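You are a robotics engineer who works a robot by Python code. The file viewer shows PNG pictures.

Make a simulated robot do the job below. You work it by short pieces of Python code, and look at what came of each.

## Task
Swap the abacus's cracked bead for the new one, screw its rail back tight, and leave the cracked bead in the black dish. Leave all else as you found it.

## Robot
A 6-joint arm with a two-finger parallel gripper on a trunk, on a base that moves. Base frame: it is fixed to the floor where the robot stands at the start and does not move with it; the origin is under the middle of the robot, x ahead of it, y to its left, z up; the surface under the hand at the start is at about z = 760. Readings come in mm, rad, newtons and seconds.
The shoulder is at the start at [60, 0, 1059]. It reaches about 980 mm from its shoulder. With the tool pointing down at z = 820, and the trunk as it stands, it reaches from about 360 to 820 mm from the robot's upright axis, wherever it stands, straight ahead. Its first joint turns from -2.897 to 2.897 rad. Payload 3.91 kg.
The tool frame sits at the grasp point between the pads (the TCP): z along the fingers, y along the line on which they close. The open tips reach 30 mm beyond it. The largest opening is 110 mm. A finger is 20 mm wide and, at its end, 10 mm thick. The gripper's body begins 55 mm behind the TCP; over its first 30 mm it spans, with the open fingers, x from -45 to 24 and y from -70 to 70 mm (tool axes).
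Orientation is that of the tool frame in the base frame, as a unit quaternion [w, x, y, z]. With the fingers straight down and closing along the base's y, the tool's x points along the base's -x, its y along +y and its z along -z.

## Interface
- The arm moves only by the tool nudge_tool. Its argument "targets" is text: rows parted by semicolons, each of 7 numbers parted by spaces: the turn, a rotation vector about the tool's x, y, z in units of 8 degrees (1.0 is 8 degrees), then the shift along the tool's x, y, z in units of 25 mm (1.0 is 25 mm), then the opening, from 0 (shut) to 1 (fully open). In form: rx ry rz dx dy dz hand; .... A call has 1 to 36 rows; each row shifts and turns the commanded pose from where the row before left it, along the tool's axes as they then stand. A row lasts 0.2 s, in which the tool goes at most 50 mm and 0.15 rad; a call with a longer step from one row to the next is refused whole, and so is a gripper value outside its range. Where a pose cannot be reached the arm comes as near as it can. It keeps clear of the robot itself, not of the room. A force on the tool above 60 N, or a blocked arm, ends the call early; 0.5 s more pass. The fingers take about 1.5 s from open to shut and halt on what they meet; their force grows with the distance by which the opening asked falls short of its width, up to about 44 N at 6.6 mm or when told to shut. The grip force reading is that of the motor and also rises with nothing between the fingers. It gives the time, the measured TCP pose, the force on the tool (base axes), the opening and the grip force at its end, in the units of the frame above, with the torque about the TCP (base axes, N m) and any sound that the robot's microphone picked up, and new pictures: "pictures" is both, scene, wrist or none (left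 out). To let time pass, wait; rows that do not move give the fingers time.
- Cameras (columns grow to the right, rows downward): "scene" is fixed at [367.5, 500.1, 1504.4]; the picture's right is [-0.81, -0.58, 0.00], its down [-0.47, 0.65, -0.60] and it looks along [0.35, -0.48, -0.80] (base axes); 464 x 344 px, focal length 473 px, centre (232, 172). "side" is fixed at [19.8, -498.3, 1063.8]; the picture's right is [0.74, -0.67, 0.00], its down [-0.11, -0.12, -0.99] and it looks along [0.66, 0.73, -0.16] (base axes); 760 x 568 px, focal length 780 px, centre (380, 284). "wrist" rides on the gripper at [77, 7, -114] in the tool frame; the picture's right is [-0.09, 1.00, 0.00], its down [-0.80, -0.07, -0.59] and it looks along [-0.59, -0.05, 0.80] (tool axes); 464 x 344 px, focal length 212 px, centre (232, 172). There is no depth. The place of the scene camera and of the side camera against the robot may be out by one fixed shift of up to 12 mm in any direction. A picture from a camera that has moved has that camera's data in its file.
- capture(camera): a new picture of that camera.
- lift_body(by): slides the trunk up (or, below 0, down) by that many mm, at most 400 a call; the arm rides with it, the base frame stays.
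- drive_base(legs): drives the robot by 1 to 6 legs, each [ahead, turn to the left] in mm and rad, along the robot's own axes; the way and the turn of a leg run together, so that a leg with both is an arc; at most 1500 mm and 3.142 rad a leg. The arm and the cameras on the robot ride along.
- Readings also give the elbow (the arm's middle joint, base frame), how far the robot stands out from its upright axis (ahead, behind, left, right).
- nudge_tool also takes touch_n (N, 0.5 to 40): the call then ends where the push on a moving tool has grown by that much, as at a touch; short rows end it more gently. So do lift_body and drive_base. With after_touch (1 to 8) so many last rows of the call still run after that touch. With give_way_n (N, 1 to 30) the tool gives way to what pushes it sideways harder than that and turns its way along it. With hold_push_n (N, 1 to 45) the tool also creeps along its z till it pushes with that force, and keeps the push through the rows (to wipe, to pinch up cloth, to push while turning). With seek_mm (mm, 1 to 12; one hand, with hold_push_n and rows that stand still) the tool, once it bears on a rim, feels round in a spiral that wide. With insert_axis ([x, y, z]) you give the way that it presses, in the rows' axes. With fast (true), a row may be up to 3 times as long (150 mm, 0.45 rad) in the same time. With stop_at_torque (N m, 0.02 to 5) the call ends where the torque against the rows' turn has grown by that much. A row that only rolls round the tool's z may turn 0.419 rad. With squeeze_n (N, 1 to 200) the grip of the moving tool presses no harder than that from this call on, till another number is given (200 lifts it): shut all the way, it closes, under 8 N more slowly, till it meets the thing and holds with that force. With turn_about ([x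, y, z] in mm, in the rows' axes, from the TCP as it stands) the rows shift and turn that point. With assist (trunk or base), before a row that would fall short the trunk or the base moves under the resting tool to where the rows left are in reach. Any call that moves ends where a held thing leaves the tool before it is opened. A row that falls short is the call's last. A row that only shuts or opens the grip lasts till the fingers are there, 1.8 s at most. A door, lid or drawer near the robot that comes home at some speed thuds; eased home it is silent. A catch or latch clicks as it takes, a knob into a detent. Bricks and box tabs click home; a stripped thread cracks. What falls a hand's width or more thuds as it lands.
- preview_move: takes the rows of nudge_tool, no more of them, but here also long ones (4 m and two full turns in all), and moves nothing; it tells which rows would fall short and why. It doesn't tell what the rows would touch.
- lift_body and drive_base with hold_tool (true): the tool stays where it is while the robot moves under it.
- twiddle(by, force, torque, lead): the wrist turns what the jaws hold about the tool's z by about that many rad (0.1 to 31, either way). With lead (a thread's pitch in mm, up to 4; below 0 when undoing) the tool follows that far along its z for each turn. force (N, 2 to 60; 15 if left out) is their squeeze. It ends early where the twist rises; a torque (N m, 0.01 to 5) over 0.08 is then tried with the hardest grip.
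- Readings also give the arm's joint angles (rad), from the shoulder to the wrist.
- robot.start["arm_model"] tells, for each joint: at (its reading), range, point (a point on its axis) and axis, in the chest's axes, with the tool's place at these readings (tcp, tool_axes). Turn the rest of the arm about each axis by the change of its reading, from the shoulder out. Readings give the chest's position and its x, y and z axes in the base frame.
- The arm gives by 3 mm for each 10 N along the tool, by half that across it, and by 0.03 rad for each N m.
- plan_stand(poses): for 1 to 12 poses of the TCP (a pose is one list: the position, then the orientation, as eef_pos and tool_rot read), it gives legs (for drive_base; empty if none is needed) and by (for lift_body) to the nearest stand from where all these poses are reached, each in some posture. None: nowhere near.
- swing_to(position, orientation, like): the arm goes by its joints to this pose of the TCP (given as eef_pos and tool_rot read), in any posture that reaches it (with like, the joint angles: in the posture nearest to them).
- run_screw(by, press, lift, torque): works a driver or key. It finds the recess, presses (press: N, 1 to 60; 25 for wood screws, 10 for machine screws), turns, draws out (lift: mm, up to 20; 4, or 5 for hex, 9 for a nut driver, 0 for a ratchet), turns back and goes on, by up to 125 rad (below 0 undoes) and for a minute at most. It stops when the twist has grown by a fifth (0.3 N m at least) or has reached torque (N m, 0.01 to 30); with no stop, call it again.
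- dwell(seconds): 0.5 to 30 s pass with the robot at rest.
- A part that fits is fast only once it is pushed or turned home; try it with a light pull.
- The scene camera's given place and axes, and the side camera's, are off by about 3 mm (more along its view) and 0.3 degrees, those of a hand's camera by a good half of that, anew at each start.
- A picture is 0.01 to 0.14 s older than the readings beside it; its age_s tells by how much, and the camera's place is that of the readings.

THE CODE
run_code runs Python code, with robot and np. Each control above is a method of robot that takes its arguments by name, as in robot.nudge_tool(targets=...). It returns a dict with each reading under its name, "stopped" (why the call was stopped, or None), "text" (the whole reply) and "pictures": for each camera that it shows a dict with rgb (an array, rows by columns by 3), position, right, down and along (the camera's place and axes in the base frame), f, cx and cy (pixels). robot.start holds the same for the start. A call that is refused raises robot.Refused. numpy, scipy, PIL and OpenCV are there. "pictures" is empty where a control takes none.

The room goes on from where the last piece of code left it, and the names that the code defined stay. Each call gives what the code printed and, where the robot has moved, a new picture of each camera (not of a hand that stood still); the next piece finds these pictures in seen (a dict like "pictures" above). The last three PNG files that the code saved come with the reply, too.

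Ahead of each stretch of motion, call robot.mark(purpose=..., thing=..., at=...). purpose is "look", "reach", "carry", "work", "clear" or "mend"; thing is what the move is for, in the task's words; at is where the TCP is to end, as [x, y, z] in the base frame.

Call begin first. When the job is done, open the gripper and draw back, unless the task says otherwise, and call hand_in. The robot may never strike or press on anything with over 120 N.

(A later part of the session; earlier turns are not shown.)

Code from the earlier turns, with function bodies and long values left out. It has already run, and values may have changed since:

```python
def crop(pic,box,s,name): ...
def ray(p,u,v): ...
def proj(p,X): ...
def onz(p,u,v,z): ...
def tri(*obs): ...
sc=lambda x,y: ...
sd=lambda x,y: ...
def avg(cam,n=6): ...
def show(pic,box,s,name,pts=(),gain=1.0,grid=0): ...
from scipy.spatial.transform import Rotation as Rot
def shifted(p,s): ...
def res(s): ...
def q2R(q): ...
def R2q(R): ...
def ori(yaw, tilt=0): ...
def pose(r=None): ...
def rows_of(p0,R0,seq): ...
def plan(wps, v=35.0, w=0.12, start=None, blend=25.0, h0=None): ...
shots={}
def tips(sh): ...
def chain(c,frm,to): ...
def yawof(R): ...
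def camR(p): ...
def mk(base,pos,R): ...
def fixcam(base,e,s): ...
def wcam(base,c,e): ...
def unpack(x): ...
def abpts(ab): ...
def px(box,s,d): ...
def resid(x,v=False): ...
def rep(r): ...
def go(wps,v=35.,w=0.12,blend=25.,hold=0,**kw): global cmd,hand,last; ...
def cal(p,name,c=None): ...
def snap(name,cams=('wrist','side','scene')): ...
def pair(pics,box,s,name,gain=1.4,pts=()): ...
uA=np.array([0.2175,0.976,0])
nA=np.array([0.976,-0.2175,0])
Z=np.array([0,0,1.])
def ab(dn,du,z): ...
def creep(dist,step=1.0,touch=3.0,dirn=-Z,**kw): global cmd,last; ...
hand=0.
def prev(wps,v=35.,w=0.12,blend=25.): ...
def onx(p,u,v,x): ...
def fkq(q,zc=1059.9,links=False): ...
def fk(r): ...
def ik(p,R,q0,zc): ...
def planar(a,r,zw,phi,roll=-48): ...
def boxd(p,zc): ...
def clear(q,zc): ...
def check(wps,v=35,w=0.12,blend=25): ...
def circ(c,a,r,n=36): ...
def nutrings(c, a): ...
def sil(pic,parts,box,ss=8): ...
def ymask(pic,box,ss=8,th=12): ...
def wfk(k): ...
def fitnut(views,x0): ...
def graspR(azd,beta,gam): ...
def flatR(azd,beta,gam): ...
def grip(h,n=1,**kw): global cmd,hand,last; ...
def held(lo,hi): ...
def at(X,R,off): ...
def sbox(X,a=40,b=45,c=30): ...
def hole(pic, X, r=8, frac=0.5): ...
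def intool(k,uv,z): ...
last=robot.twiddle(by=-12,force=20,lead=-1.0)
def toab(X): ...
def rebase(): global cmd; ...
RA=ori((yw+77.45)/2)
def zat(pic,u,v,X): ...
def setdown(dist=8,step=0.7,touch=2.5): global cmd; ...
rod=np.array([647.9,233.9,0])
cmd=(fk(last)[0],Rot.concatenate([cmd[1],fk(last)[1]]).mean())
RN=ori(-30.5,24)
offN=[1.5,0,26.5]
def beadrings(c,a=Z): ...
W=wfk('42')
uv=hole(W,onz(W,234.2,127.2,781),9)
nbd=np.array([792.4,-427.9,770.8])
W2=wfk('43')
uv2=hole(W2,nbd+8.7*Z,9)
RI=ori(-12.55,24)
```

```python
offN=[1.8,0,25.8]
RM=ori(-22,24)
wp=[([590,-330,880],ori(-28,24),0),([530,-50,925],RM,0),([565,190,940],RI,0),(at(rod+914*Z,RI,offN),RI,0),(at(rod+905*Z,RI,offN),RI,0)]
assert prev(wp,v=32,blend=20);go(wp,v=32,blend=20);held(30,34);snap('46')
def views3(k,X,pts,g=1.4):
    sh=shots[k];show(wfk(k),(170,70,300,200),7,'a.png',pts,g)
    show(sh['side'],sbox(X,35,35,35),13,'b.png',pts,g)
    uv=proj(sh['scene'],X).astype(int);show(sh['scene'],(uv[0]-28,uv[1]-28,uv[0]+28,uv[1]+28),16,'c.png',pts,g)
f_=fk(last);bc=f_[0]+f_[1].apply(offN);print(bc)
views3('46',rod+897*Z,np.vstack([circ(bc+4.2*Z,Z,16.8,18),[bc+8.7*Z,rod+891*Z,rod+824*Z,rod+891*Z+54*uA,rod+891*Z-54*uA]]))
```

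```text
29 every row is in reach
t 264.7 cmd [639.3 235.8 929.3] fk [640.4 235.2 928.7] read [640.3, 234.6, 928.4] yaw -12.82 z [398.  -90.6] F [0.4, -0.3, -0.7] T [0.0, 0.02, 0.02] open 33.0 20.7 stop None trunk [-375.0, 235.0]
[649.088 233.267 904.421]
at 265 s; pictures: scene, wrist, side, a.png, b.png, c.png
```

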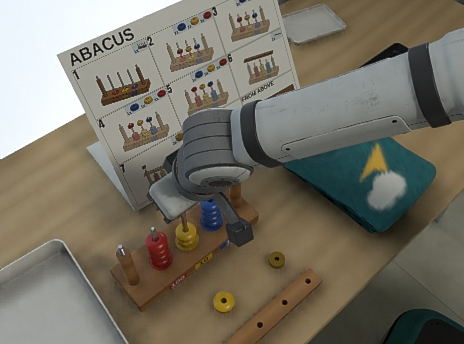

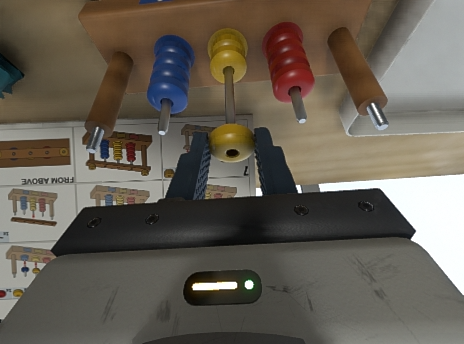

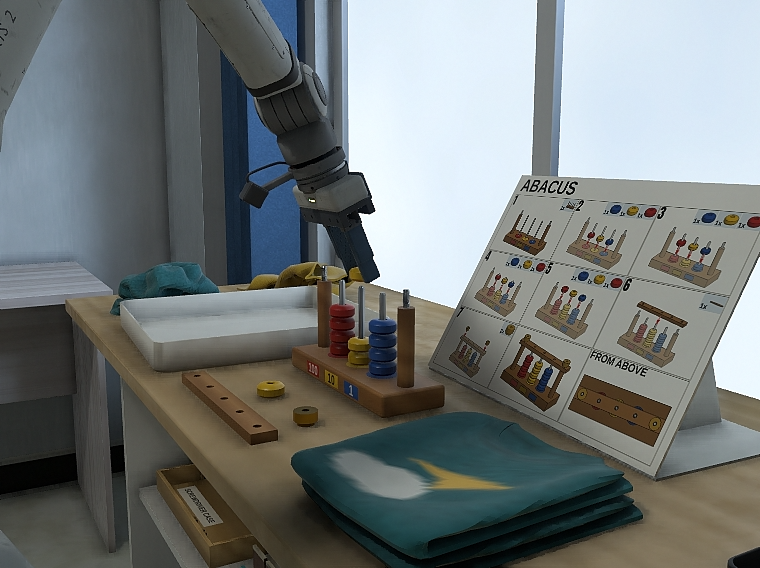

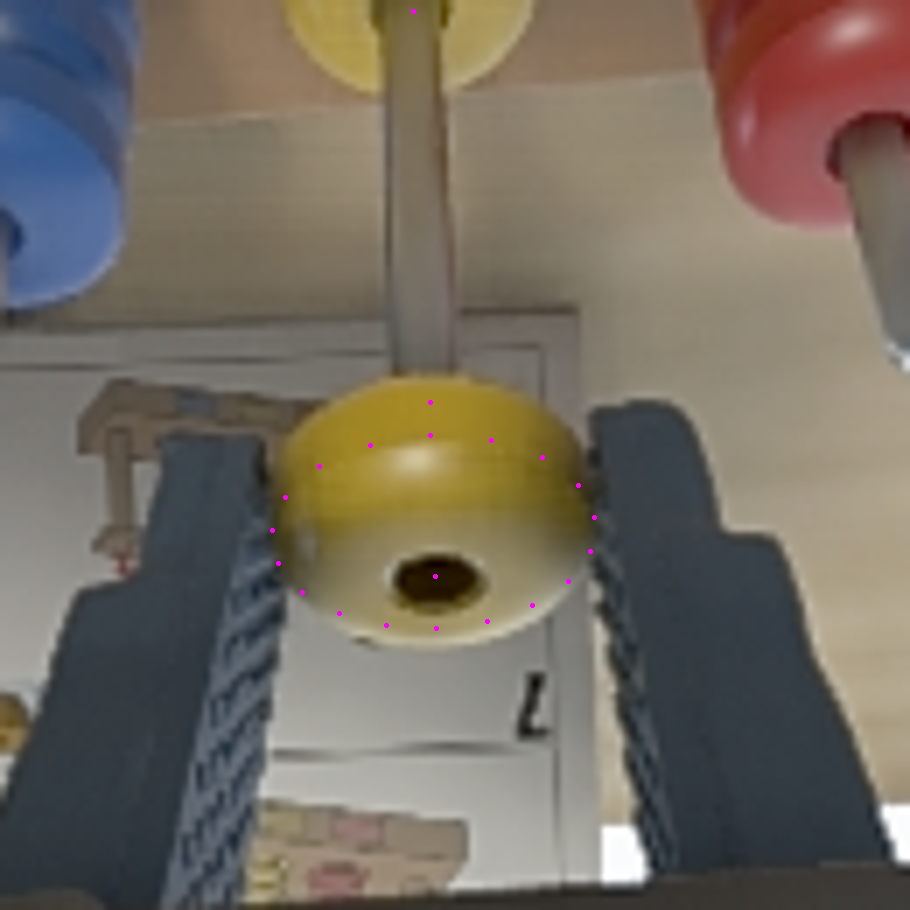

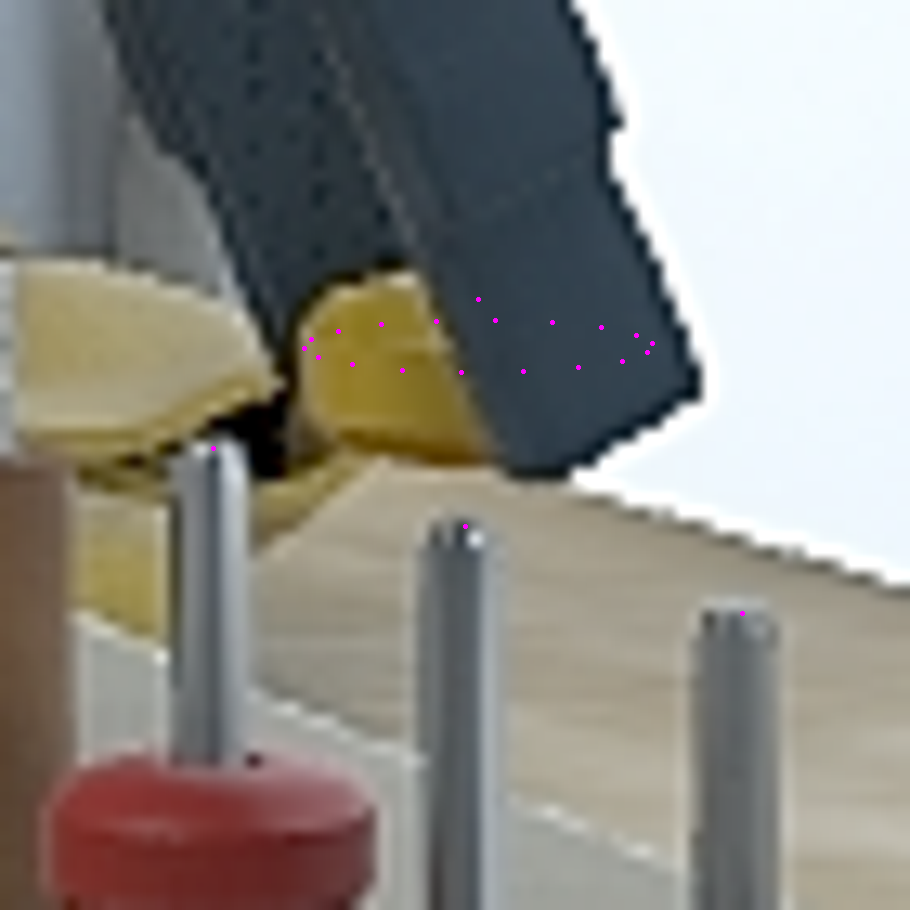

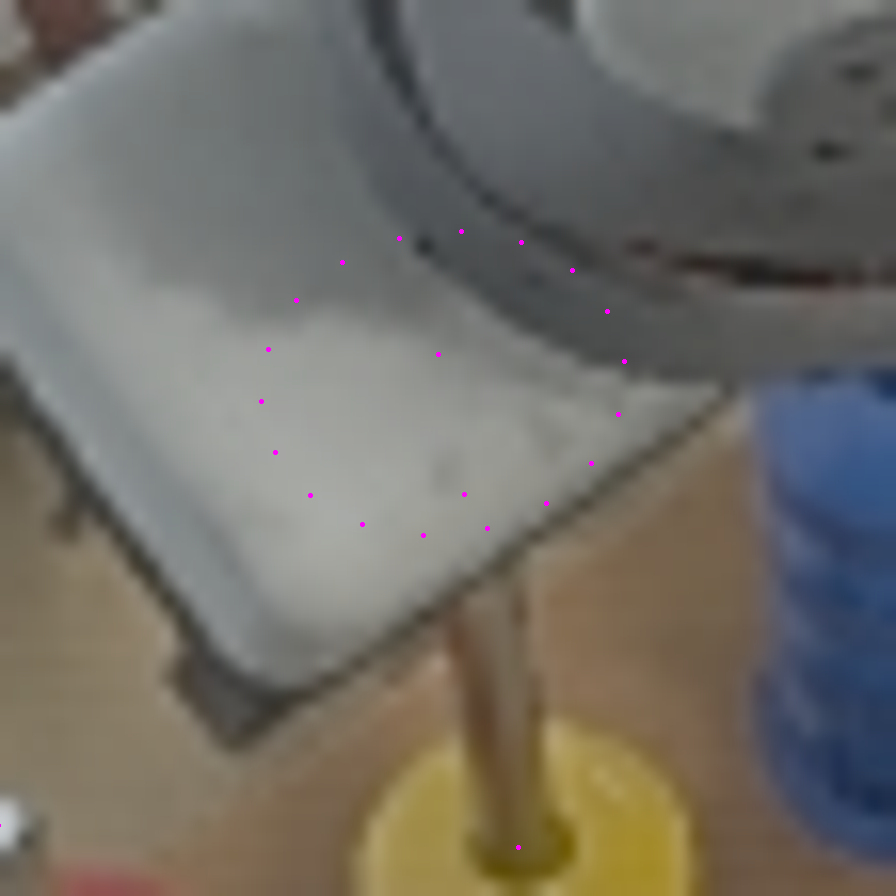

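```python
def slide(dxy,steps,touch=4.,R=None):
    # first row also takes the sideways correction
    global last,cmd
    p=cmd[0]+dxy;seq=[];R=cmd[1] if R is None else R
    for s in steps: p=p-s*Z;seq.append((p,R,hand))
    last=robot.nudge_tool(targets=rows_of(*cmd,seq),touch_n=touch)
    cmd=(np.r_[p[:2],fk(last)[0][2]],R) if last['stopped'] else (p,R)
    rep(last)
slide(-1.0*nA-0.2*uA,[1.5,2,1.5,1,1,1,1.5,2,3,4]+[5]*9+[3,2,1.5]+[.7]*9);snap('47')
f_=fk(last);bc=f_[0]+f_[1].apply(offN);print(bc)
views3('47',bc,np.vstack([circ(bc+4.2*Z,Z,16.8,18),[rod+891*Z]]))
```

```text
t 269.1 cmd [638.2 235.8 872. ] fk [638.6 235.6 872. ] read [639.5, 235.5, 871.9] yaw -12.77 z [397.8 -90.8] F [-1.0, 0.3, 0.5] T [-0.01, -0.01, 0.0] open 33.0 20.2 stop stopped in row 20: the force on the tool changed by as much as was asked; the commanded pose now lies on the row's line, as far along as the tool got trunk [-375.0, 235.0]
    {'stopped in row 20': "the force on the tool changed by as much as was asked; the commanded pose now lies on the row's line, as far along as the tool got"}
[647.286 233.583 847.73 ]
at 269 s; pictures: scene, wrist, side, a.png, b.png, c.png
```

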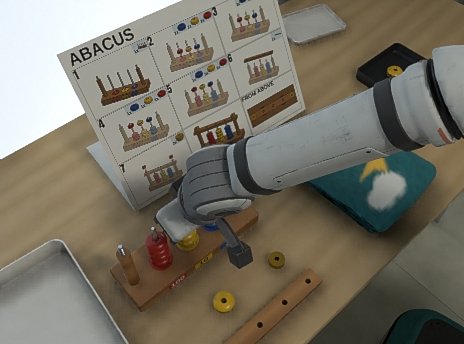

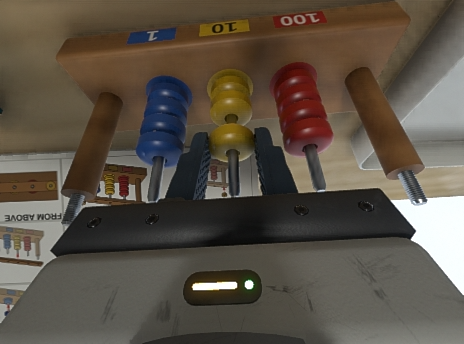

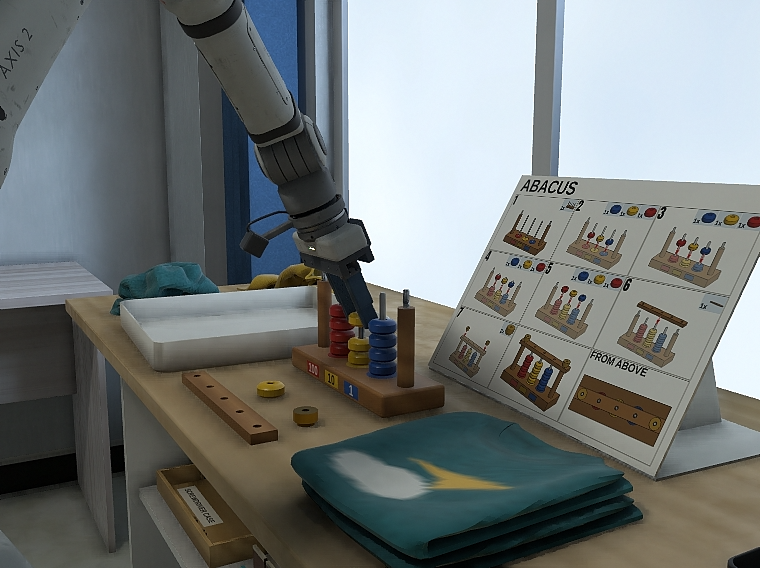

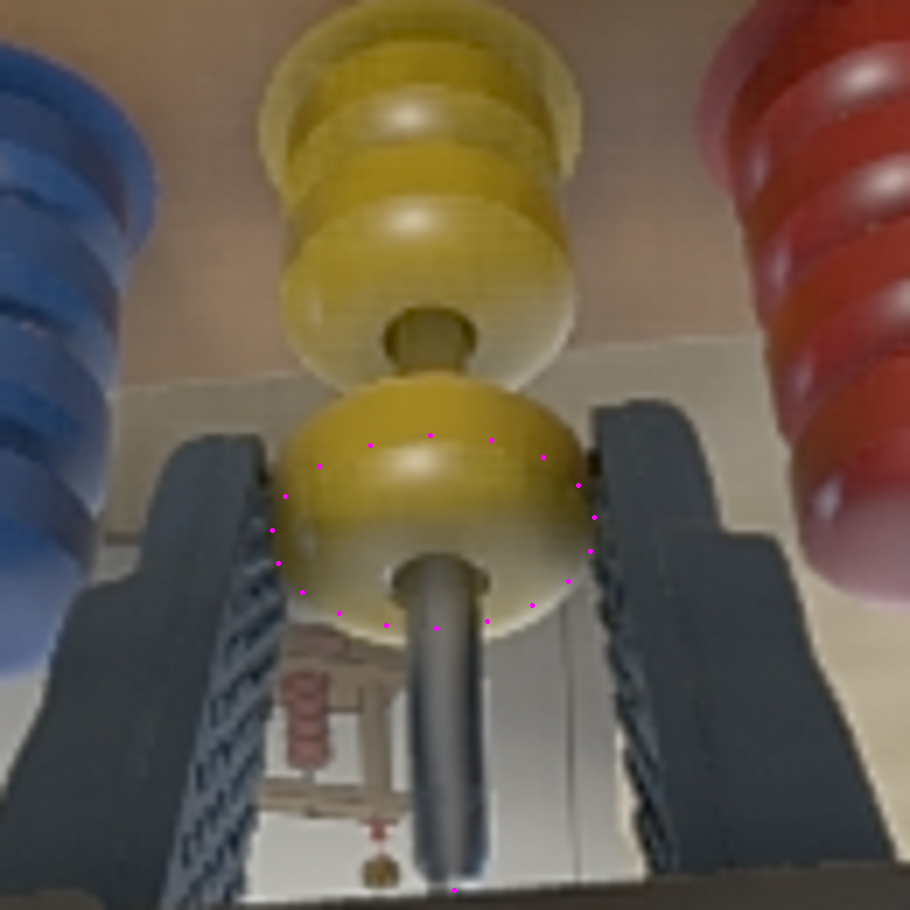

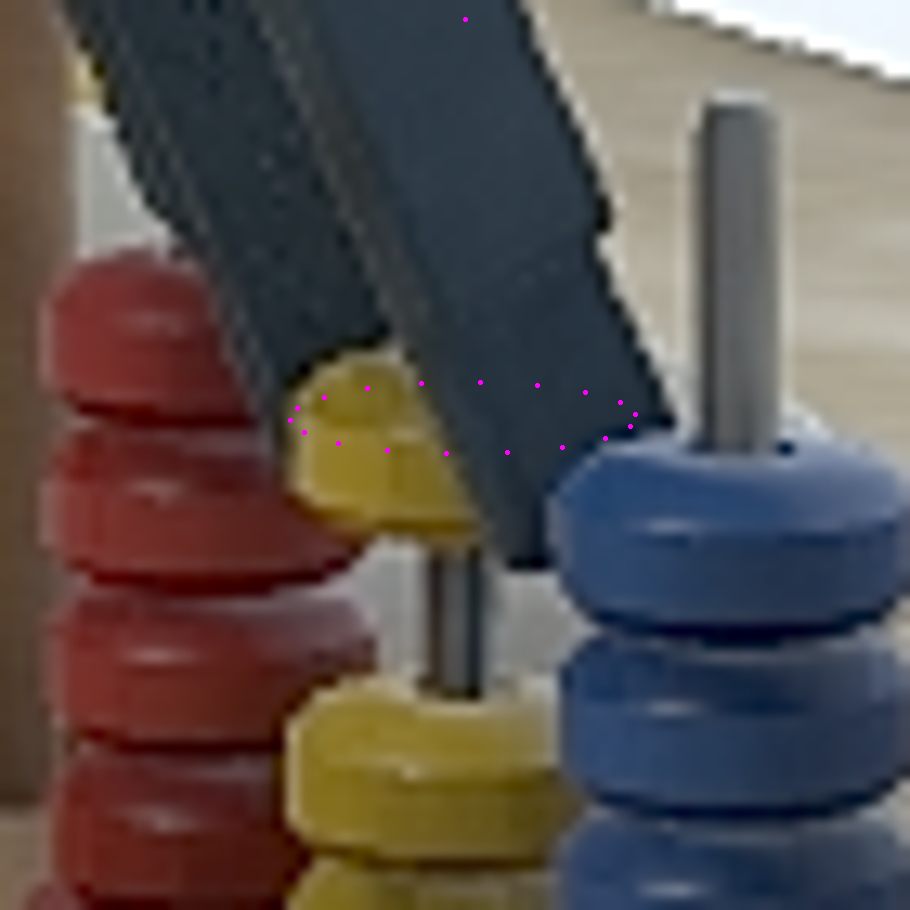

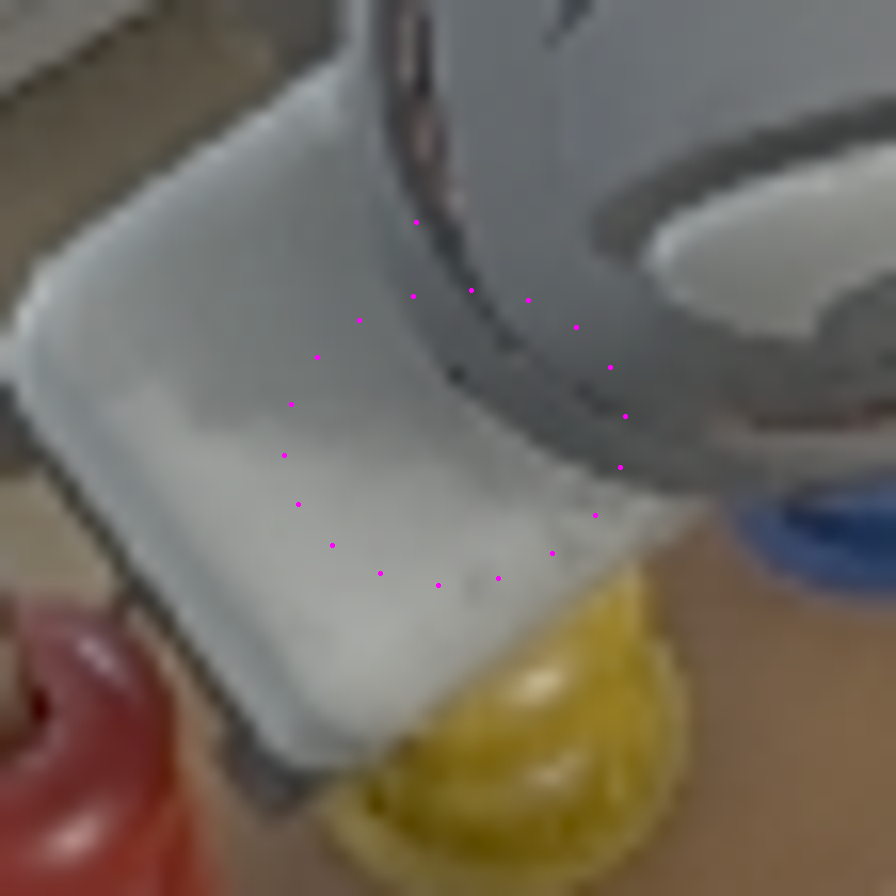

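```python
robot.mark(purpose='clear',thing='new bead',at=list(cmd[0]-40*nA+35*Z))
grip(42);snap('48',('wrist','side'))
RB=ori(-12.55)
pB2=np.array([539.0,279.3,792.6])
wp=[(cmd[0]-36*nA+28*Z,RI,43),(pB2+70*Z,ori(-12.55,4),47),(pB2+22*Z,RB,47)]
assert prev(wp)
robot.mark(purpose='reach',thing='parked yellow bead',at=list(pB2))
go(wp,v=22,blend=14);snap('49')
W=wfk('49');uv=hole(W,[539,279.3,777.4],9);bp=onz(W,*uv,777.4);print(uv,bp,onz(shots['49']['wrist'],*uv,777.4))
show(W,(150,60,320,200),6,'a.png',[bp],1.3)
pair([shots['48']['side'],shots['49']['side']],(200,225,430,445),3.5,'b.png',1.3)
```

```text
t 269.9 cmd [638.2 235.8 872. ] fk [639.2 235.8 871.5] read [639.6, 235.5, 871.9] yaw -12.77 z [397.8 -90.8] F [0.6, -0.1, 0.6] T [0.03, 0.02, -0.04] open 42.3 0.0 stop None trunk [-375.0, 235.0]
    {'mean force': [-0.06, 0.11, 0.16]}
8 every row is in reach
t 272.4 cmd [539.  279.3 814.6] fk [540.1 278.6 814.8] read [539.6, 278.4, 815.4] yaw -12.77 z [-1.8 -3.6] F [-0.3, 0.1, -0.4] T [-0.03, 0.02, -0.02] open 48.2 0.0 stop None trunk [-375.0, 235.0]
[231.542 134.465] [537.37  278.953 777.4  ] [536.213 279.794 777.4  ]
at 272 s; pictures: scene, wrist, side, a.png, b.png
```

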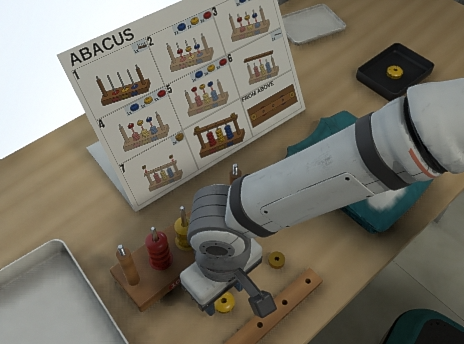

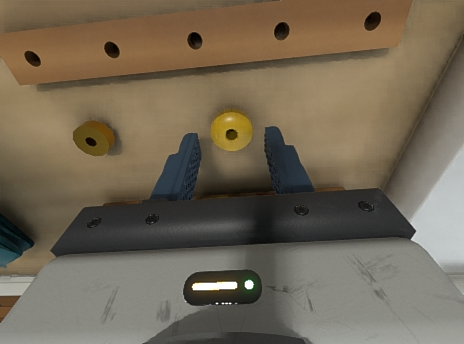

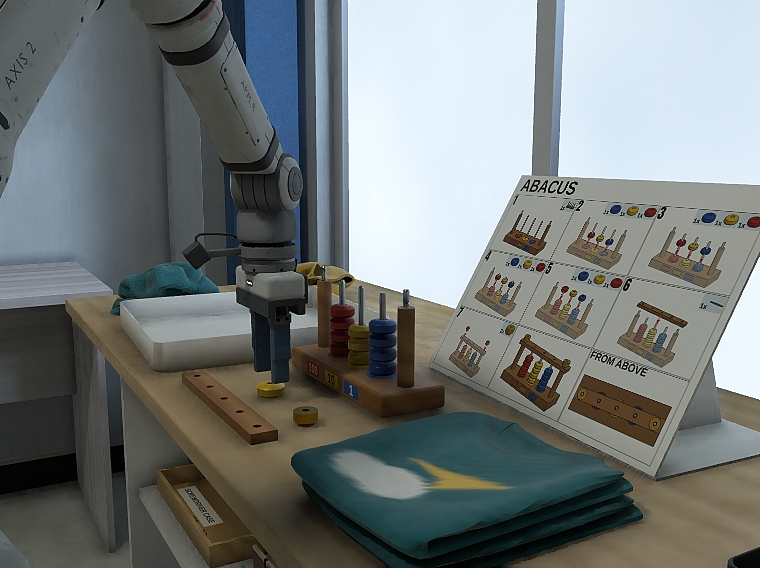

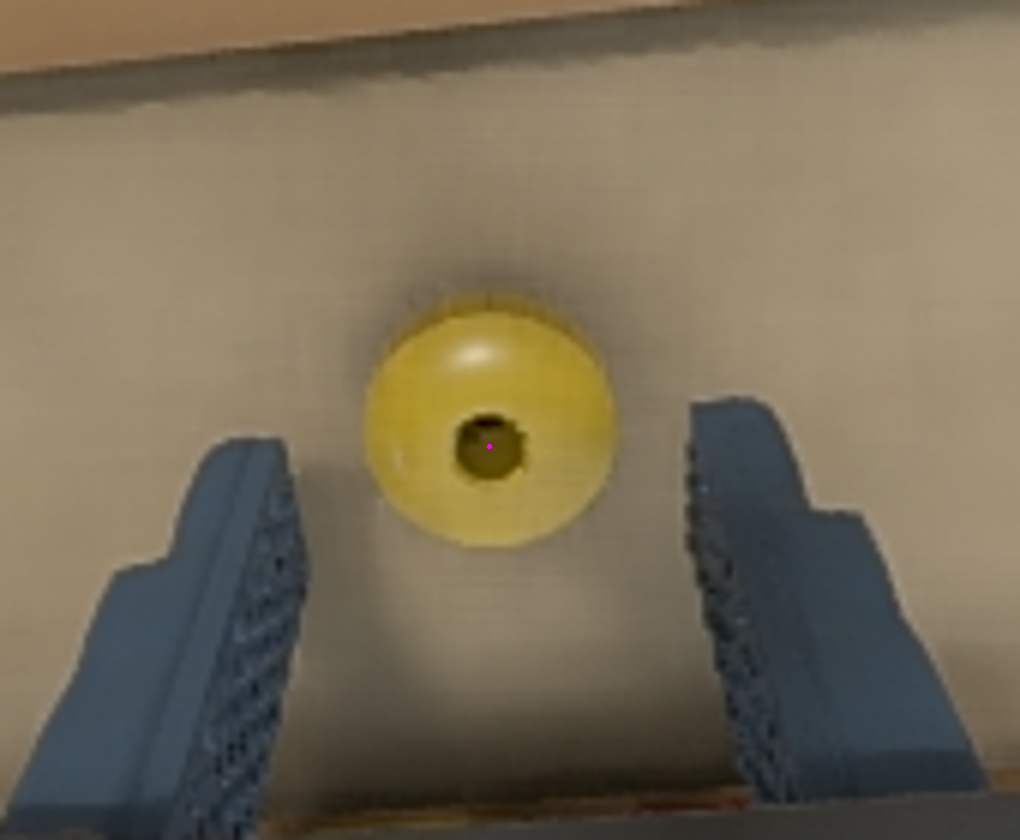

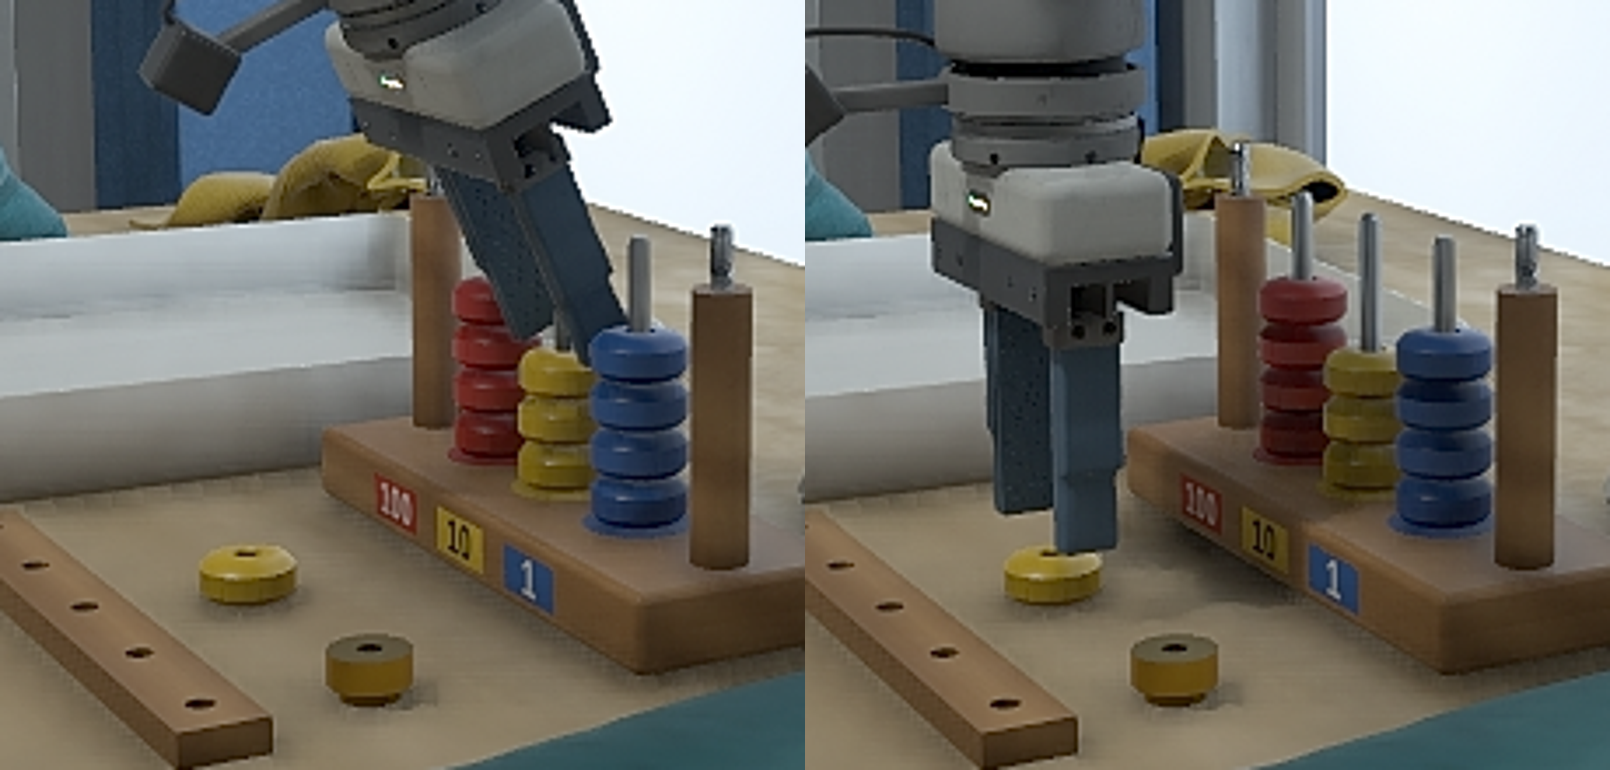

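```python
go([([536.6,279.7,792.6],RB,47)],v=12);grip(0,3);held(30,34);snap('50',('wrist',))
robot.mark(purpose='carry',thing='top yellow bead back onto its rod',at=list(rod+874*Z))
def soft():
    global cmd
    f=fk(last);cmd=((cmd[0]+f[0])/2,Rot.concatenate([cmd[1],f[1]]).mean())
soft()
wp=[(cmd[0]+25*Z,ori(-5),0),(ab(-108,18,915),ori(45),0),(ab(-60,10,938),ori(65),0),(rod+938*Z,RA,0),(rod+929*Z,RA,0)]
assert prev(wp,v=22,blend=10);go(wp,v=22,blend=10);held(30,34);snap('51')
W=wfk('51');f_=fk(last);uv=hole(W,f_[0]-15*Z,9);o=intool('51',uv,15.1);print(uv,o,hole(wfk('37'),shots['37']['fk'][0]-15*Z,9))
bc=f_[0]+f_[1].apply(o+[0,0,8.7]);print(bc)
views3('51',rod+897*Z,np.vstack([circ(bc+4.2*Z,Z,16.8,18),[bc+8.7*Z,rod+891*Z,rod+841.6*Z,rod+891*Z+54*uA,rod+891*Z-54*uA]]))
pair([shots['37']['wrist'],shots['51']['wrist']],(190,30,280,200),6,'c.png',1.3)
```

```text
t 273.6 cmd [536.6 279.7 792.6] fk [537.9 279.5 793.6] read [537.3, 279.7, 793.9] yaw -12.73 z [-1.1 -4.7] F [-0.2, -0.3, -0.2] T [0.0, 0.01, 0.0] open 48.2 0.2 stop None trunk [-375.0, 235.0]
t 275.1 cmd [536.6 279.7 792.6] fk [538.  279.6 793. ] read [537.6, 279.8, 794.1] yaw -12.73 z [-2.8 -5.7] F [0.5, 0.3, 0.1] T [-0.01, 0.0, 0.0] open 32.9 19.0 stop None trunk [-375.0, 235.0]
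    {'mean force': [-0.08, 0.11, 0.51]}
17 every row is in reach
t 279.0 cmd [647.9 233.9 929. ] fk [648.7 233.3 929.9] read [647.7, 233.3, 929.5] yaw 77.48 z [1.8 2.7] F [-0.2, -0.4, -0.2] T [-0.02, -0.02, 0.01] open 32.9 19.4 stop None trunk [-375.0, 235.0]
[231.36  150.915] [ 1.18  -0.347 15.1  ] [231.513 150.592]
[648.856 232.149 906.126]
at 279 s; pictures: scene, wrist, side, a.png, b.png, c.png
```

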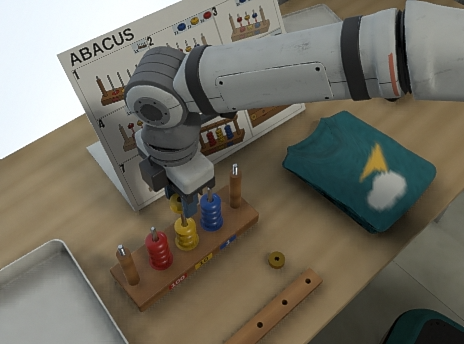

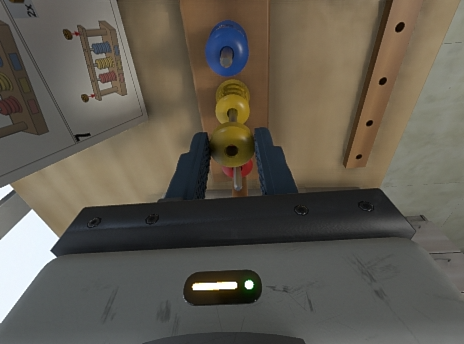

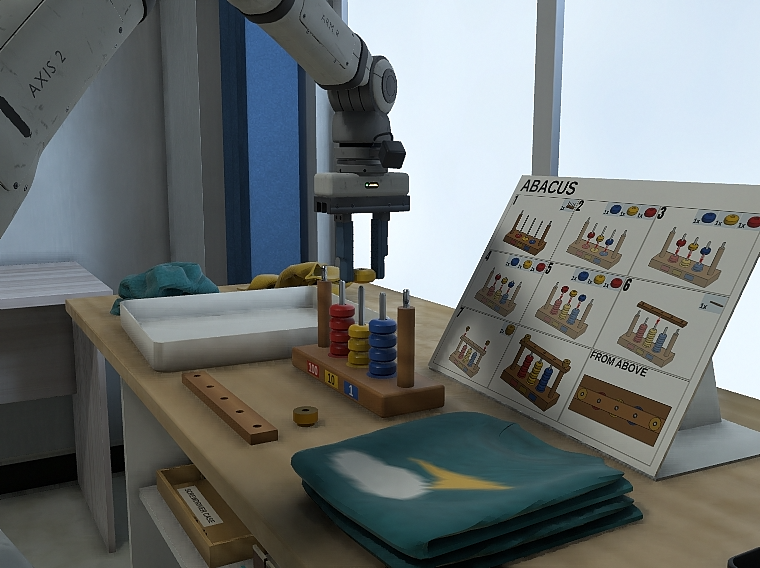

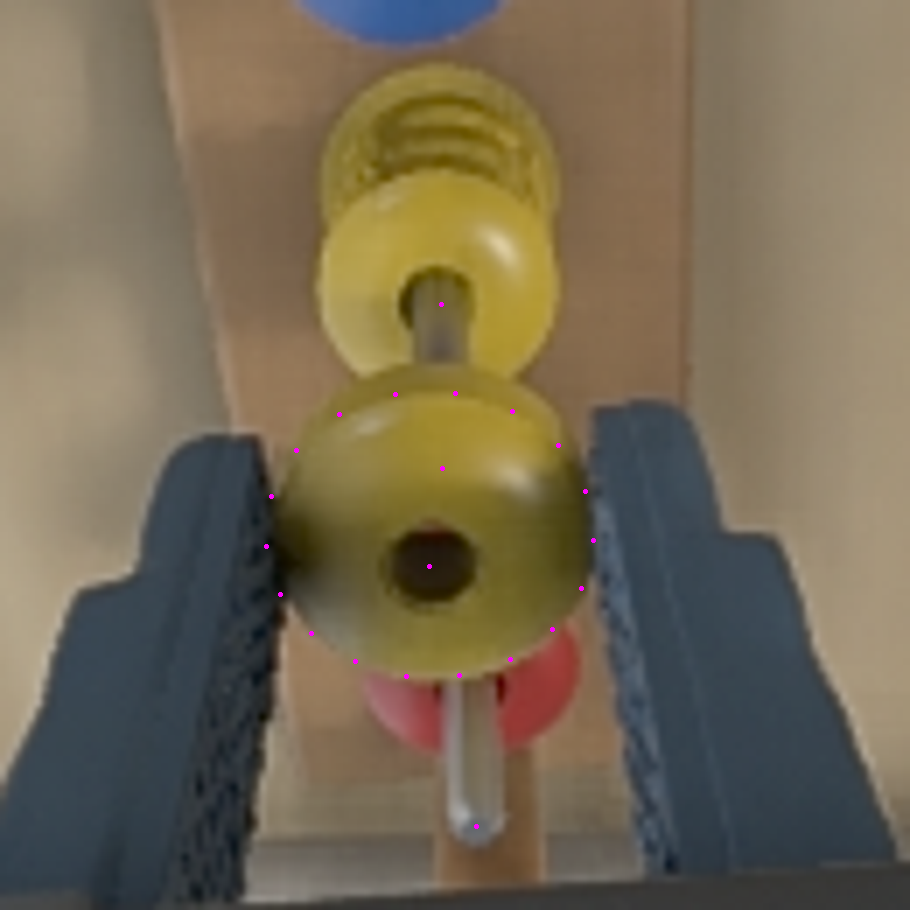

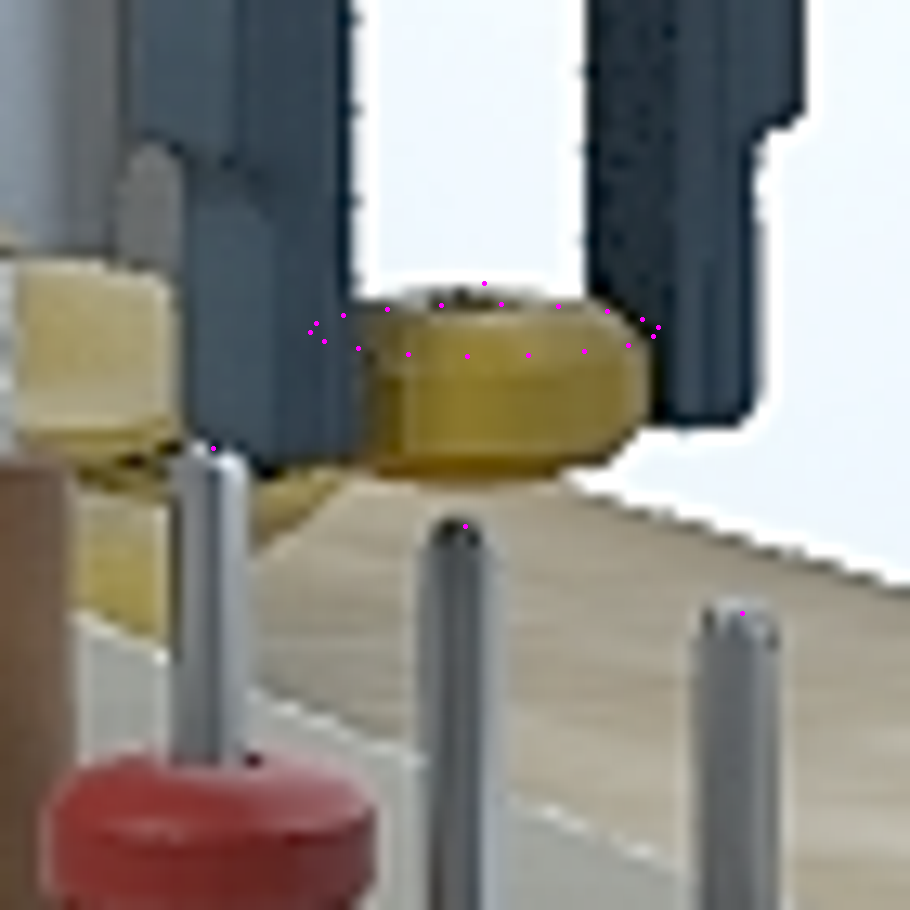

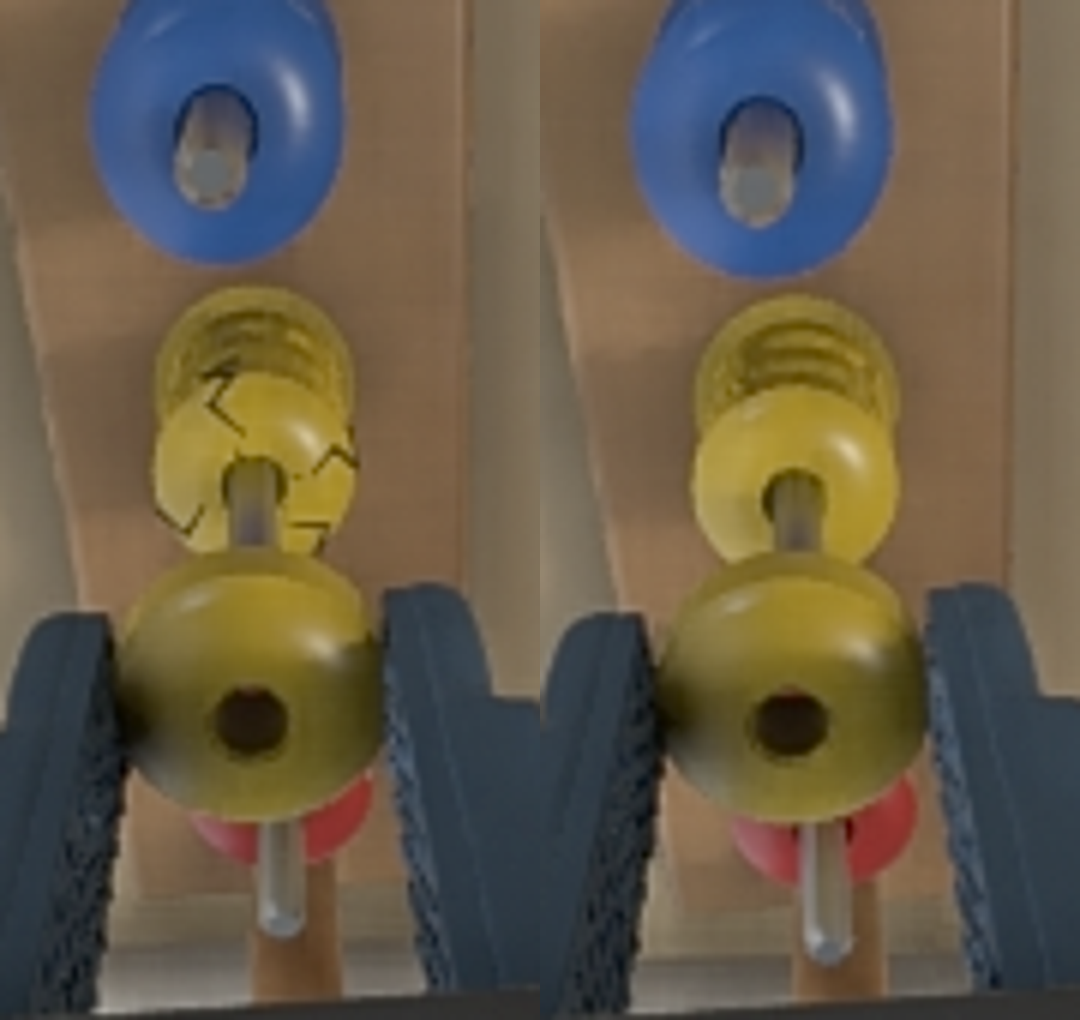

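```python
slide(-0.9*nA+1.1*uA,[1.5,1.5,1,1,1,1.5,2,3]+[4]*8+[3,2,1.5,1]+[.7]*9);snap('52',('wrist','side'))
pair([shots['36']['wrist'],shots['52']['wrist']],(180,70,290,200),6,'a.png',1.3)
pair([shots['36']['side'],shots['52']['side']],(315,245,405,345),7,'b.png',1.4)
```

```text
t 281.2 cmd [647.3 235.2 920.5] fk [647.7 234.1 920.5] read [647.2, 234.0, 921.3] yaw 77.40 z [ 1.3 -1.5] F [0.7, -1.9, -0.5] T [-0.08, -0.05, 0.02] open 32.9 19.0 stop stopped in row 9: the force on the tool changed by as much as was asked; the commanded pose now lies on the row's line, as far along as the tool got trunk [-375.0, 235.0]
    {'stopped in row 9': "the force on the tool changed by as much as was asked; the commanded pose now lies on the row's line, as far along as the tool got"}
at 281 s; pictures: scene, wrist, side, a.png, b.png
```

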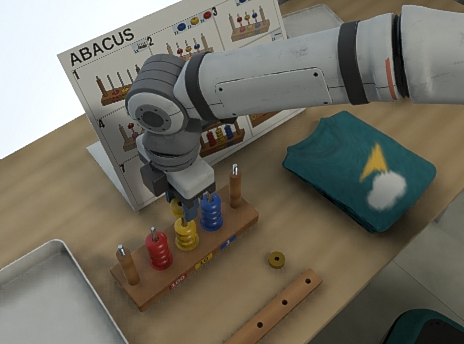

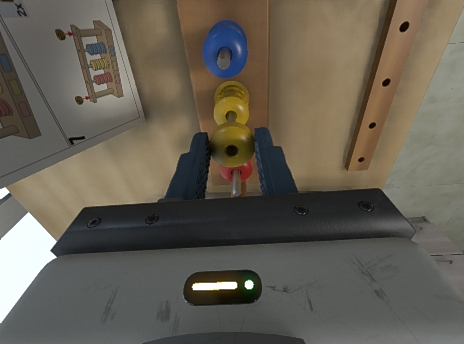

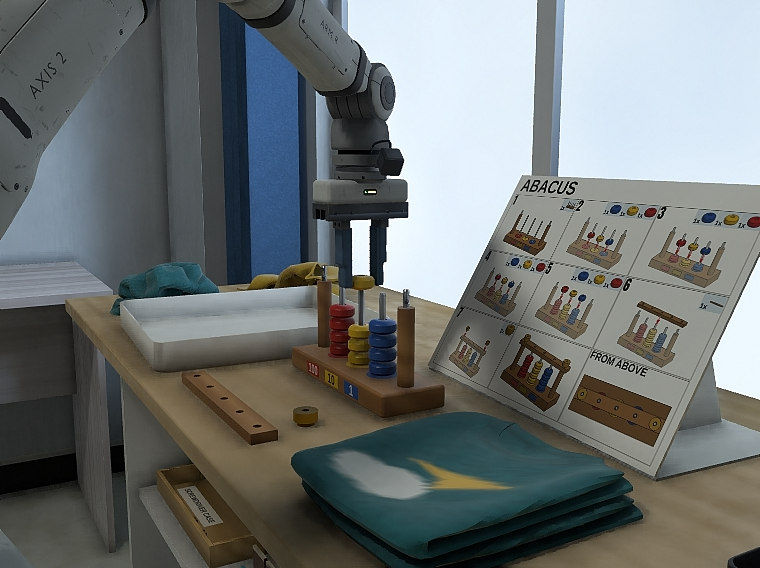

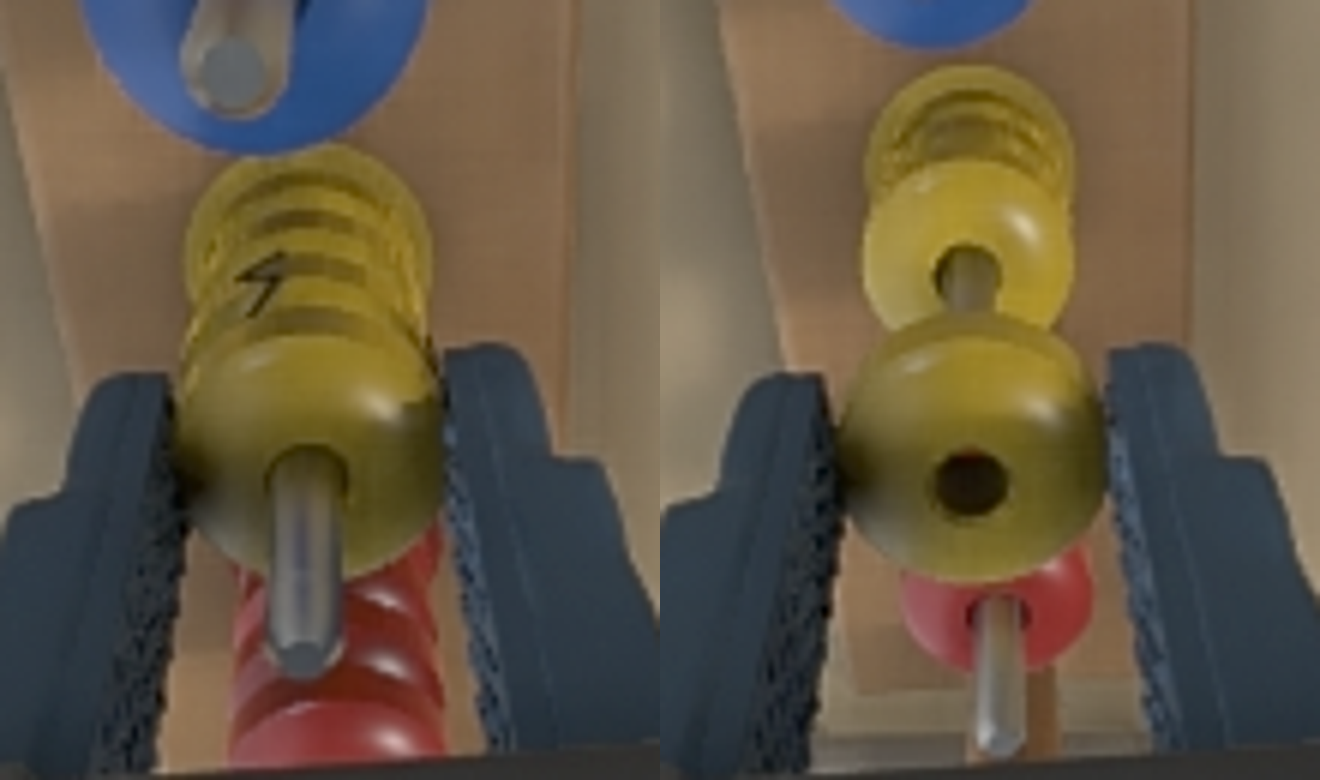

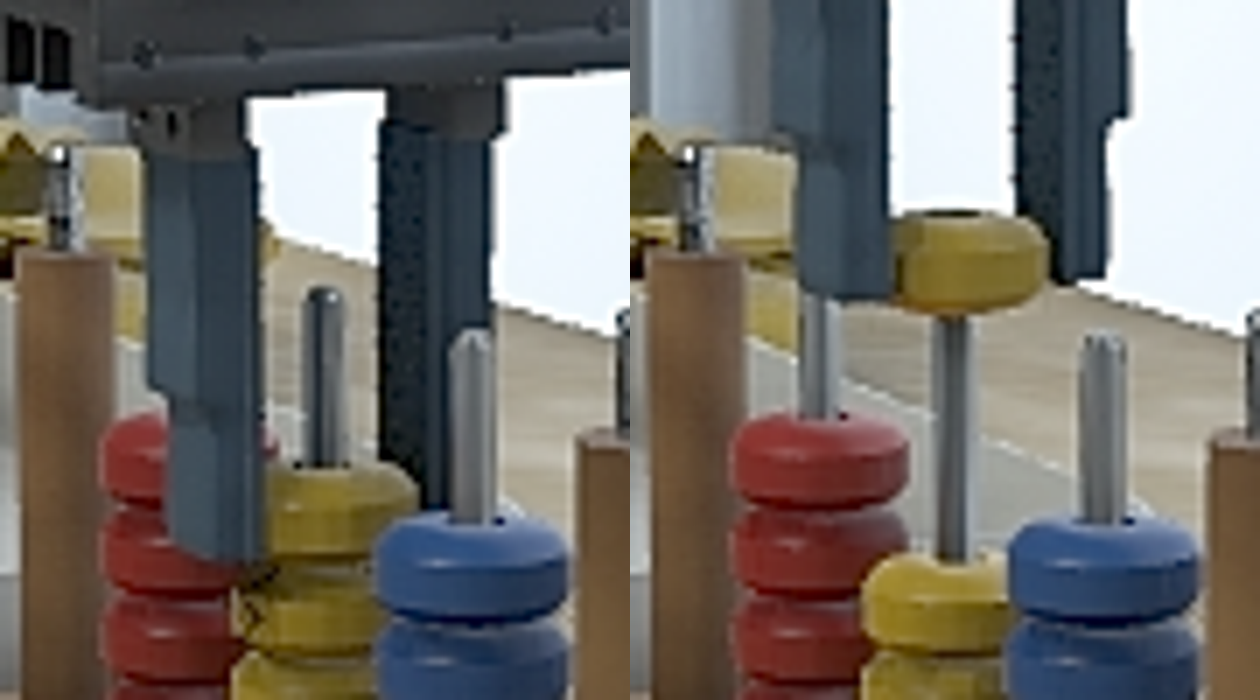

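```python
slide(np.array([0.35,-0.65,0]),[0.5,1.5,2,2.5]+[3]*12+[1.5,1]+[.7]*7,touch=5);snap('53',('wrist','side'))
pair([shots['36']['wrist'],shots['53']['wrist']],(180,70,290,200),6,'a.png',1.3)
pair([shots['36']['side'],shots['53']['side']],(315,245,405,345),7,'b.png',1.4)
```

```text
t 286.5 cmd [647.6 234.5 874.3] fk [647.3 234.1 874.3] read [647.8, 233.5, 874.4] yaw 77.47 z [-0.9  1.5] F [0.0, -0.7, 1.5] T [0.0, -0.02, -0.01] open 32.9 19.2 stop stopped in row 24: the force on the tool changed by as much as was asked; the commanded pose now lies on the row's line, as far along as the tool got trunk [-375.0, 235.0]
    {'stopped in row 24': "the force on the tool changed by as much as was asked; the commanded pose now lies on the row's line, as far along as the tool got"}
at 287 s; pictures: scene, wrist, side, a.png, b.png
```

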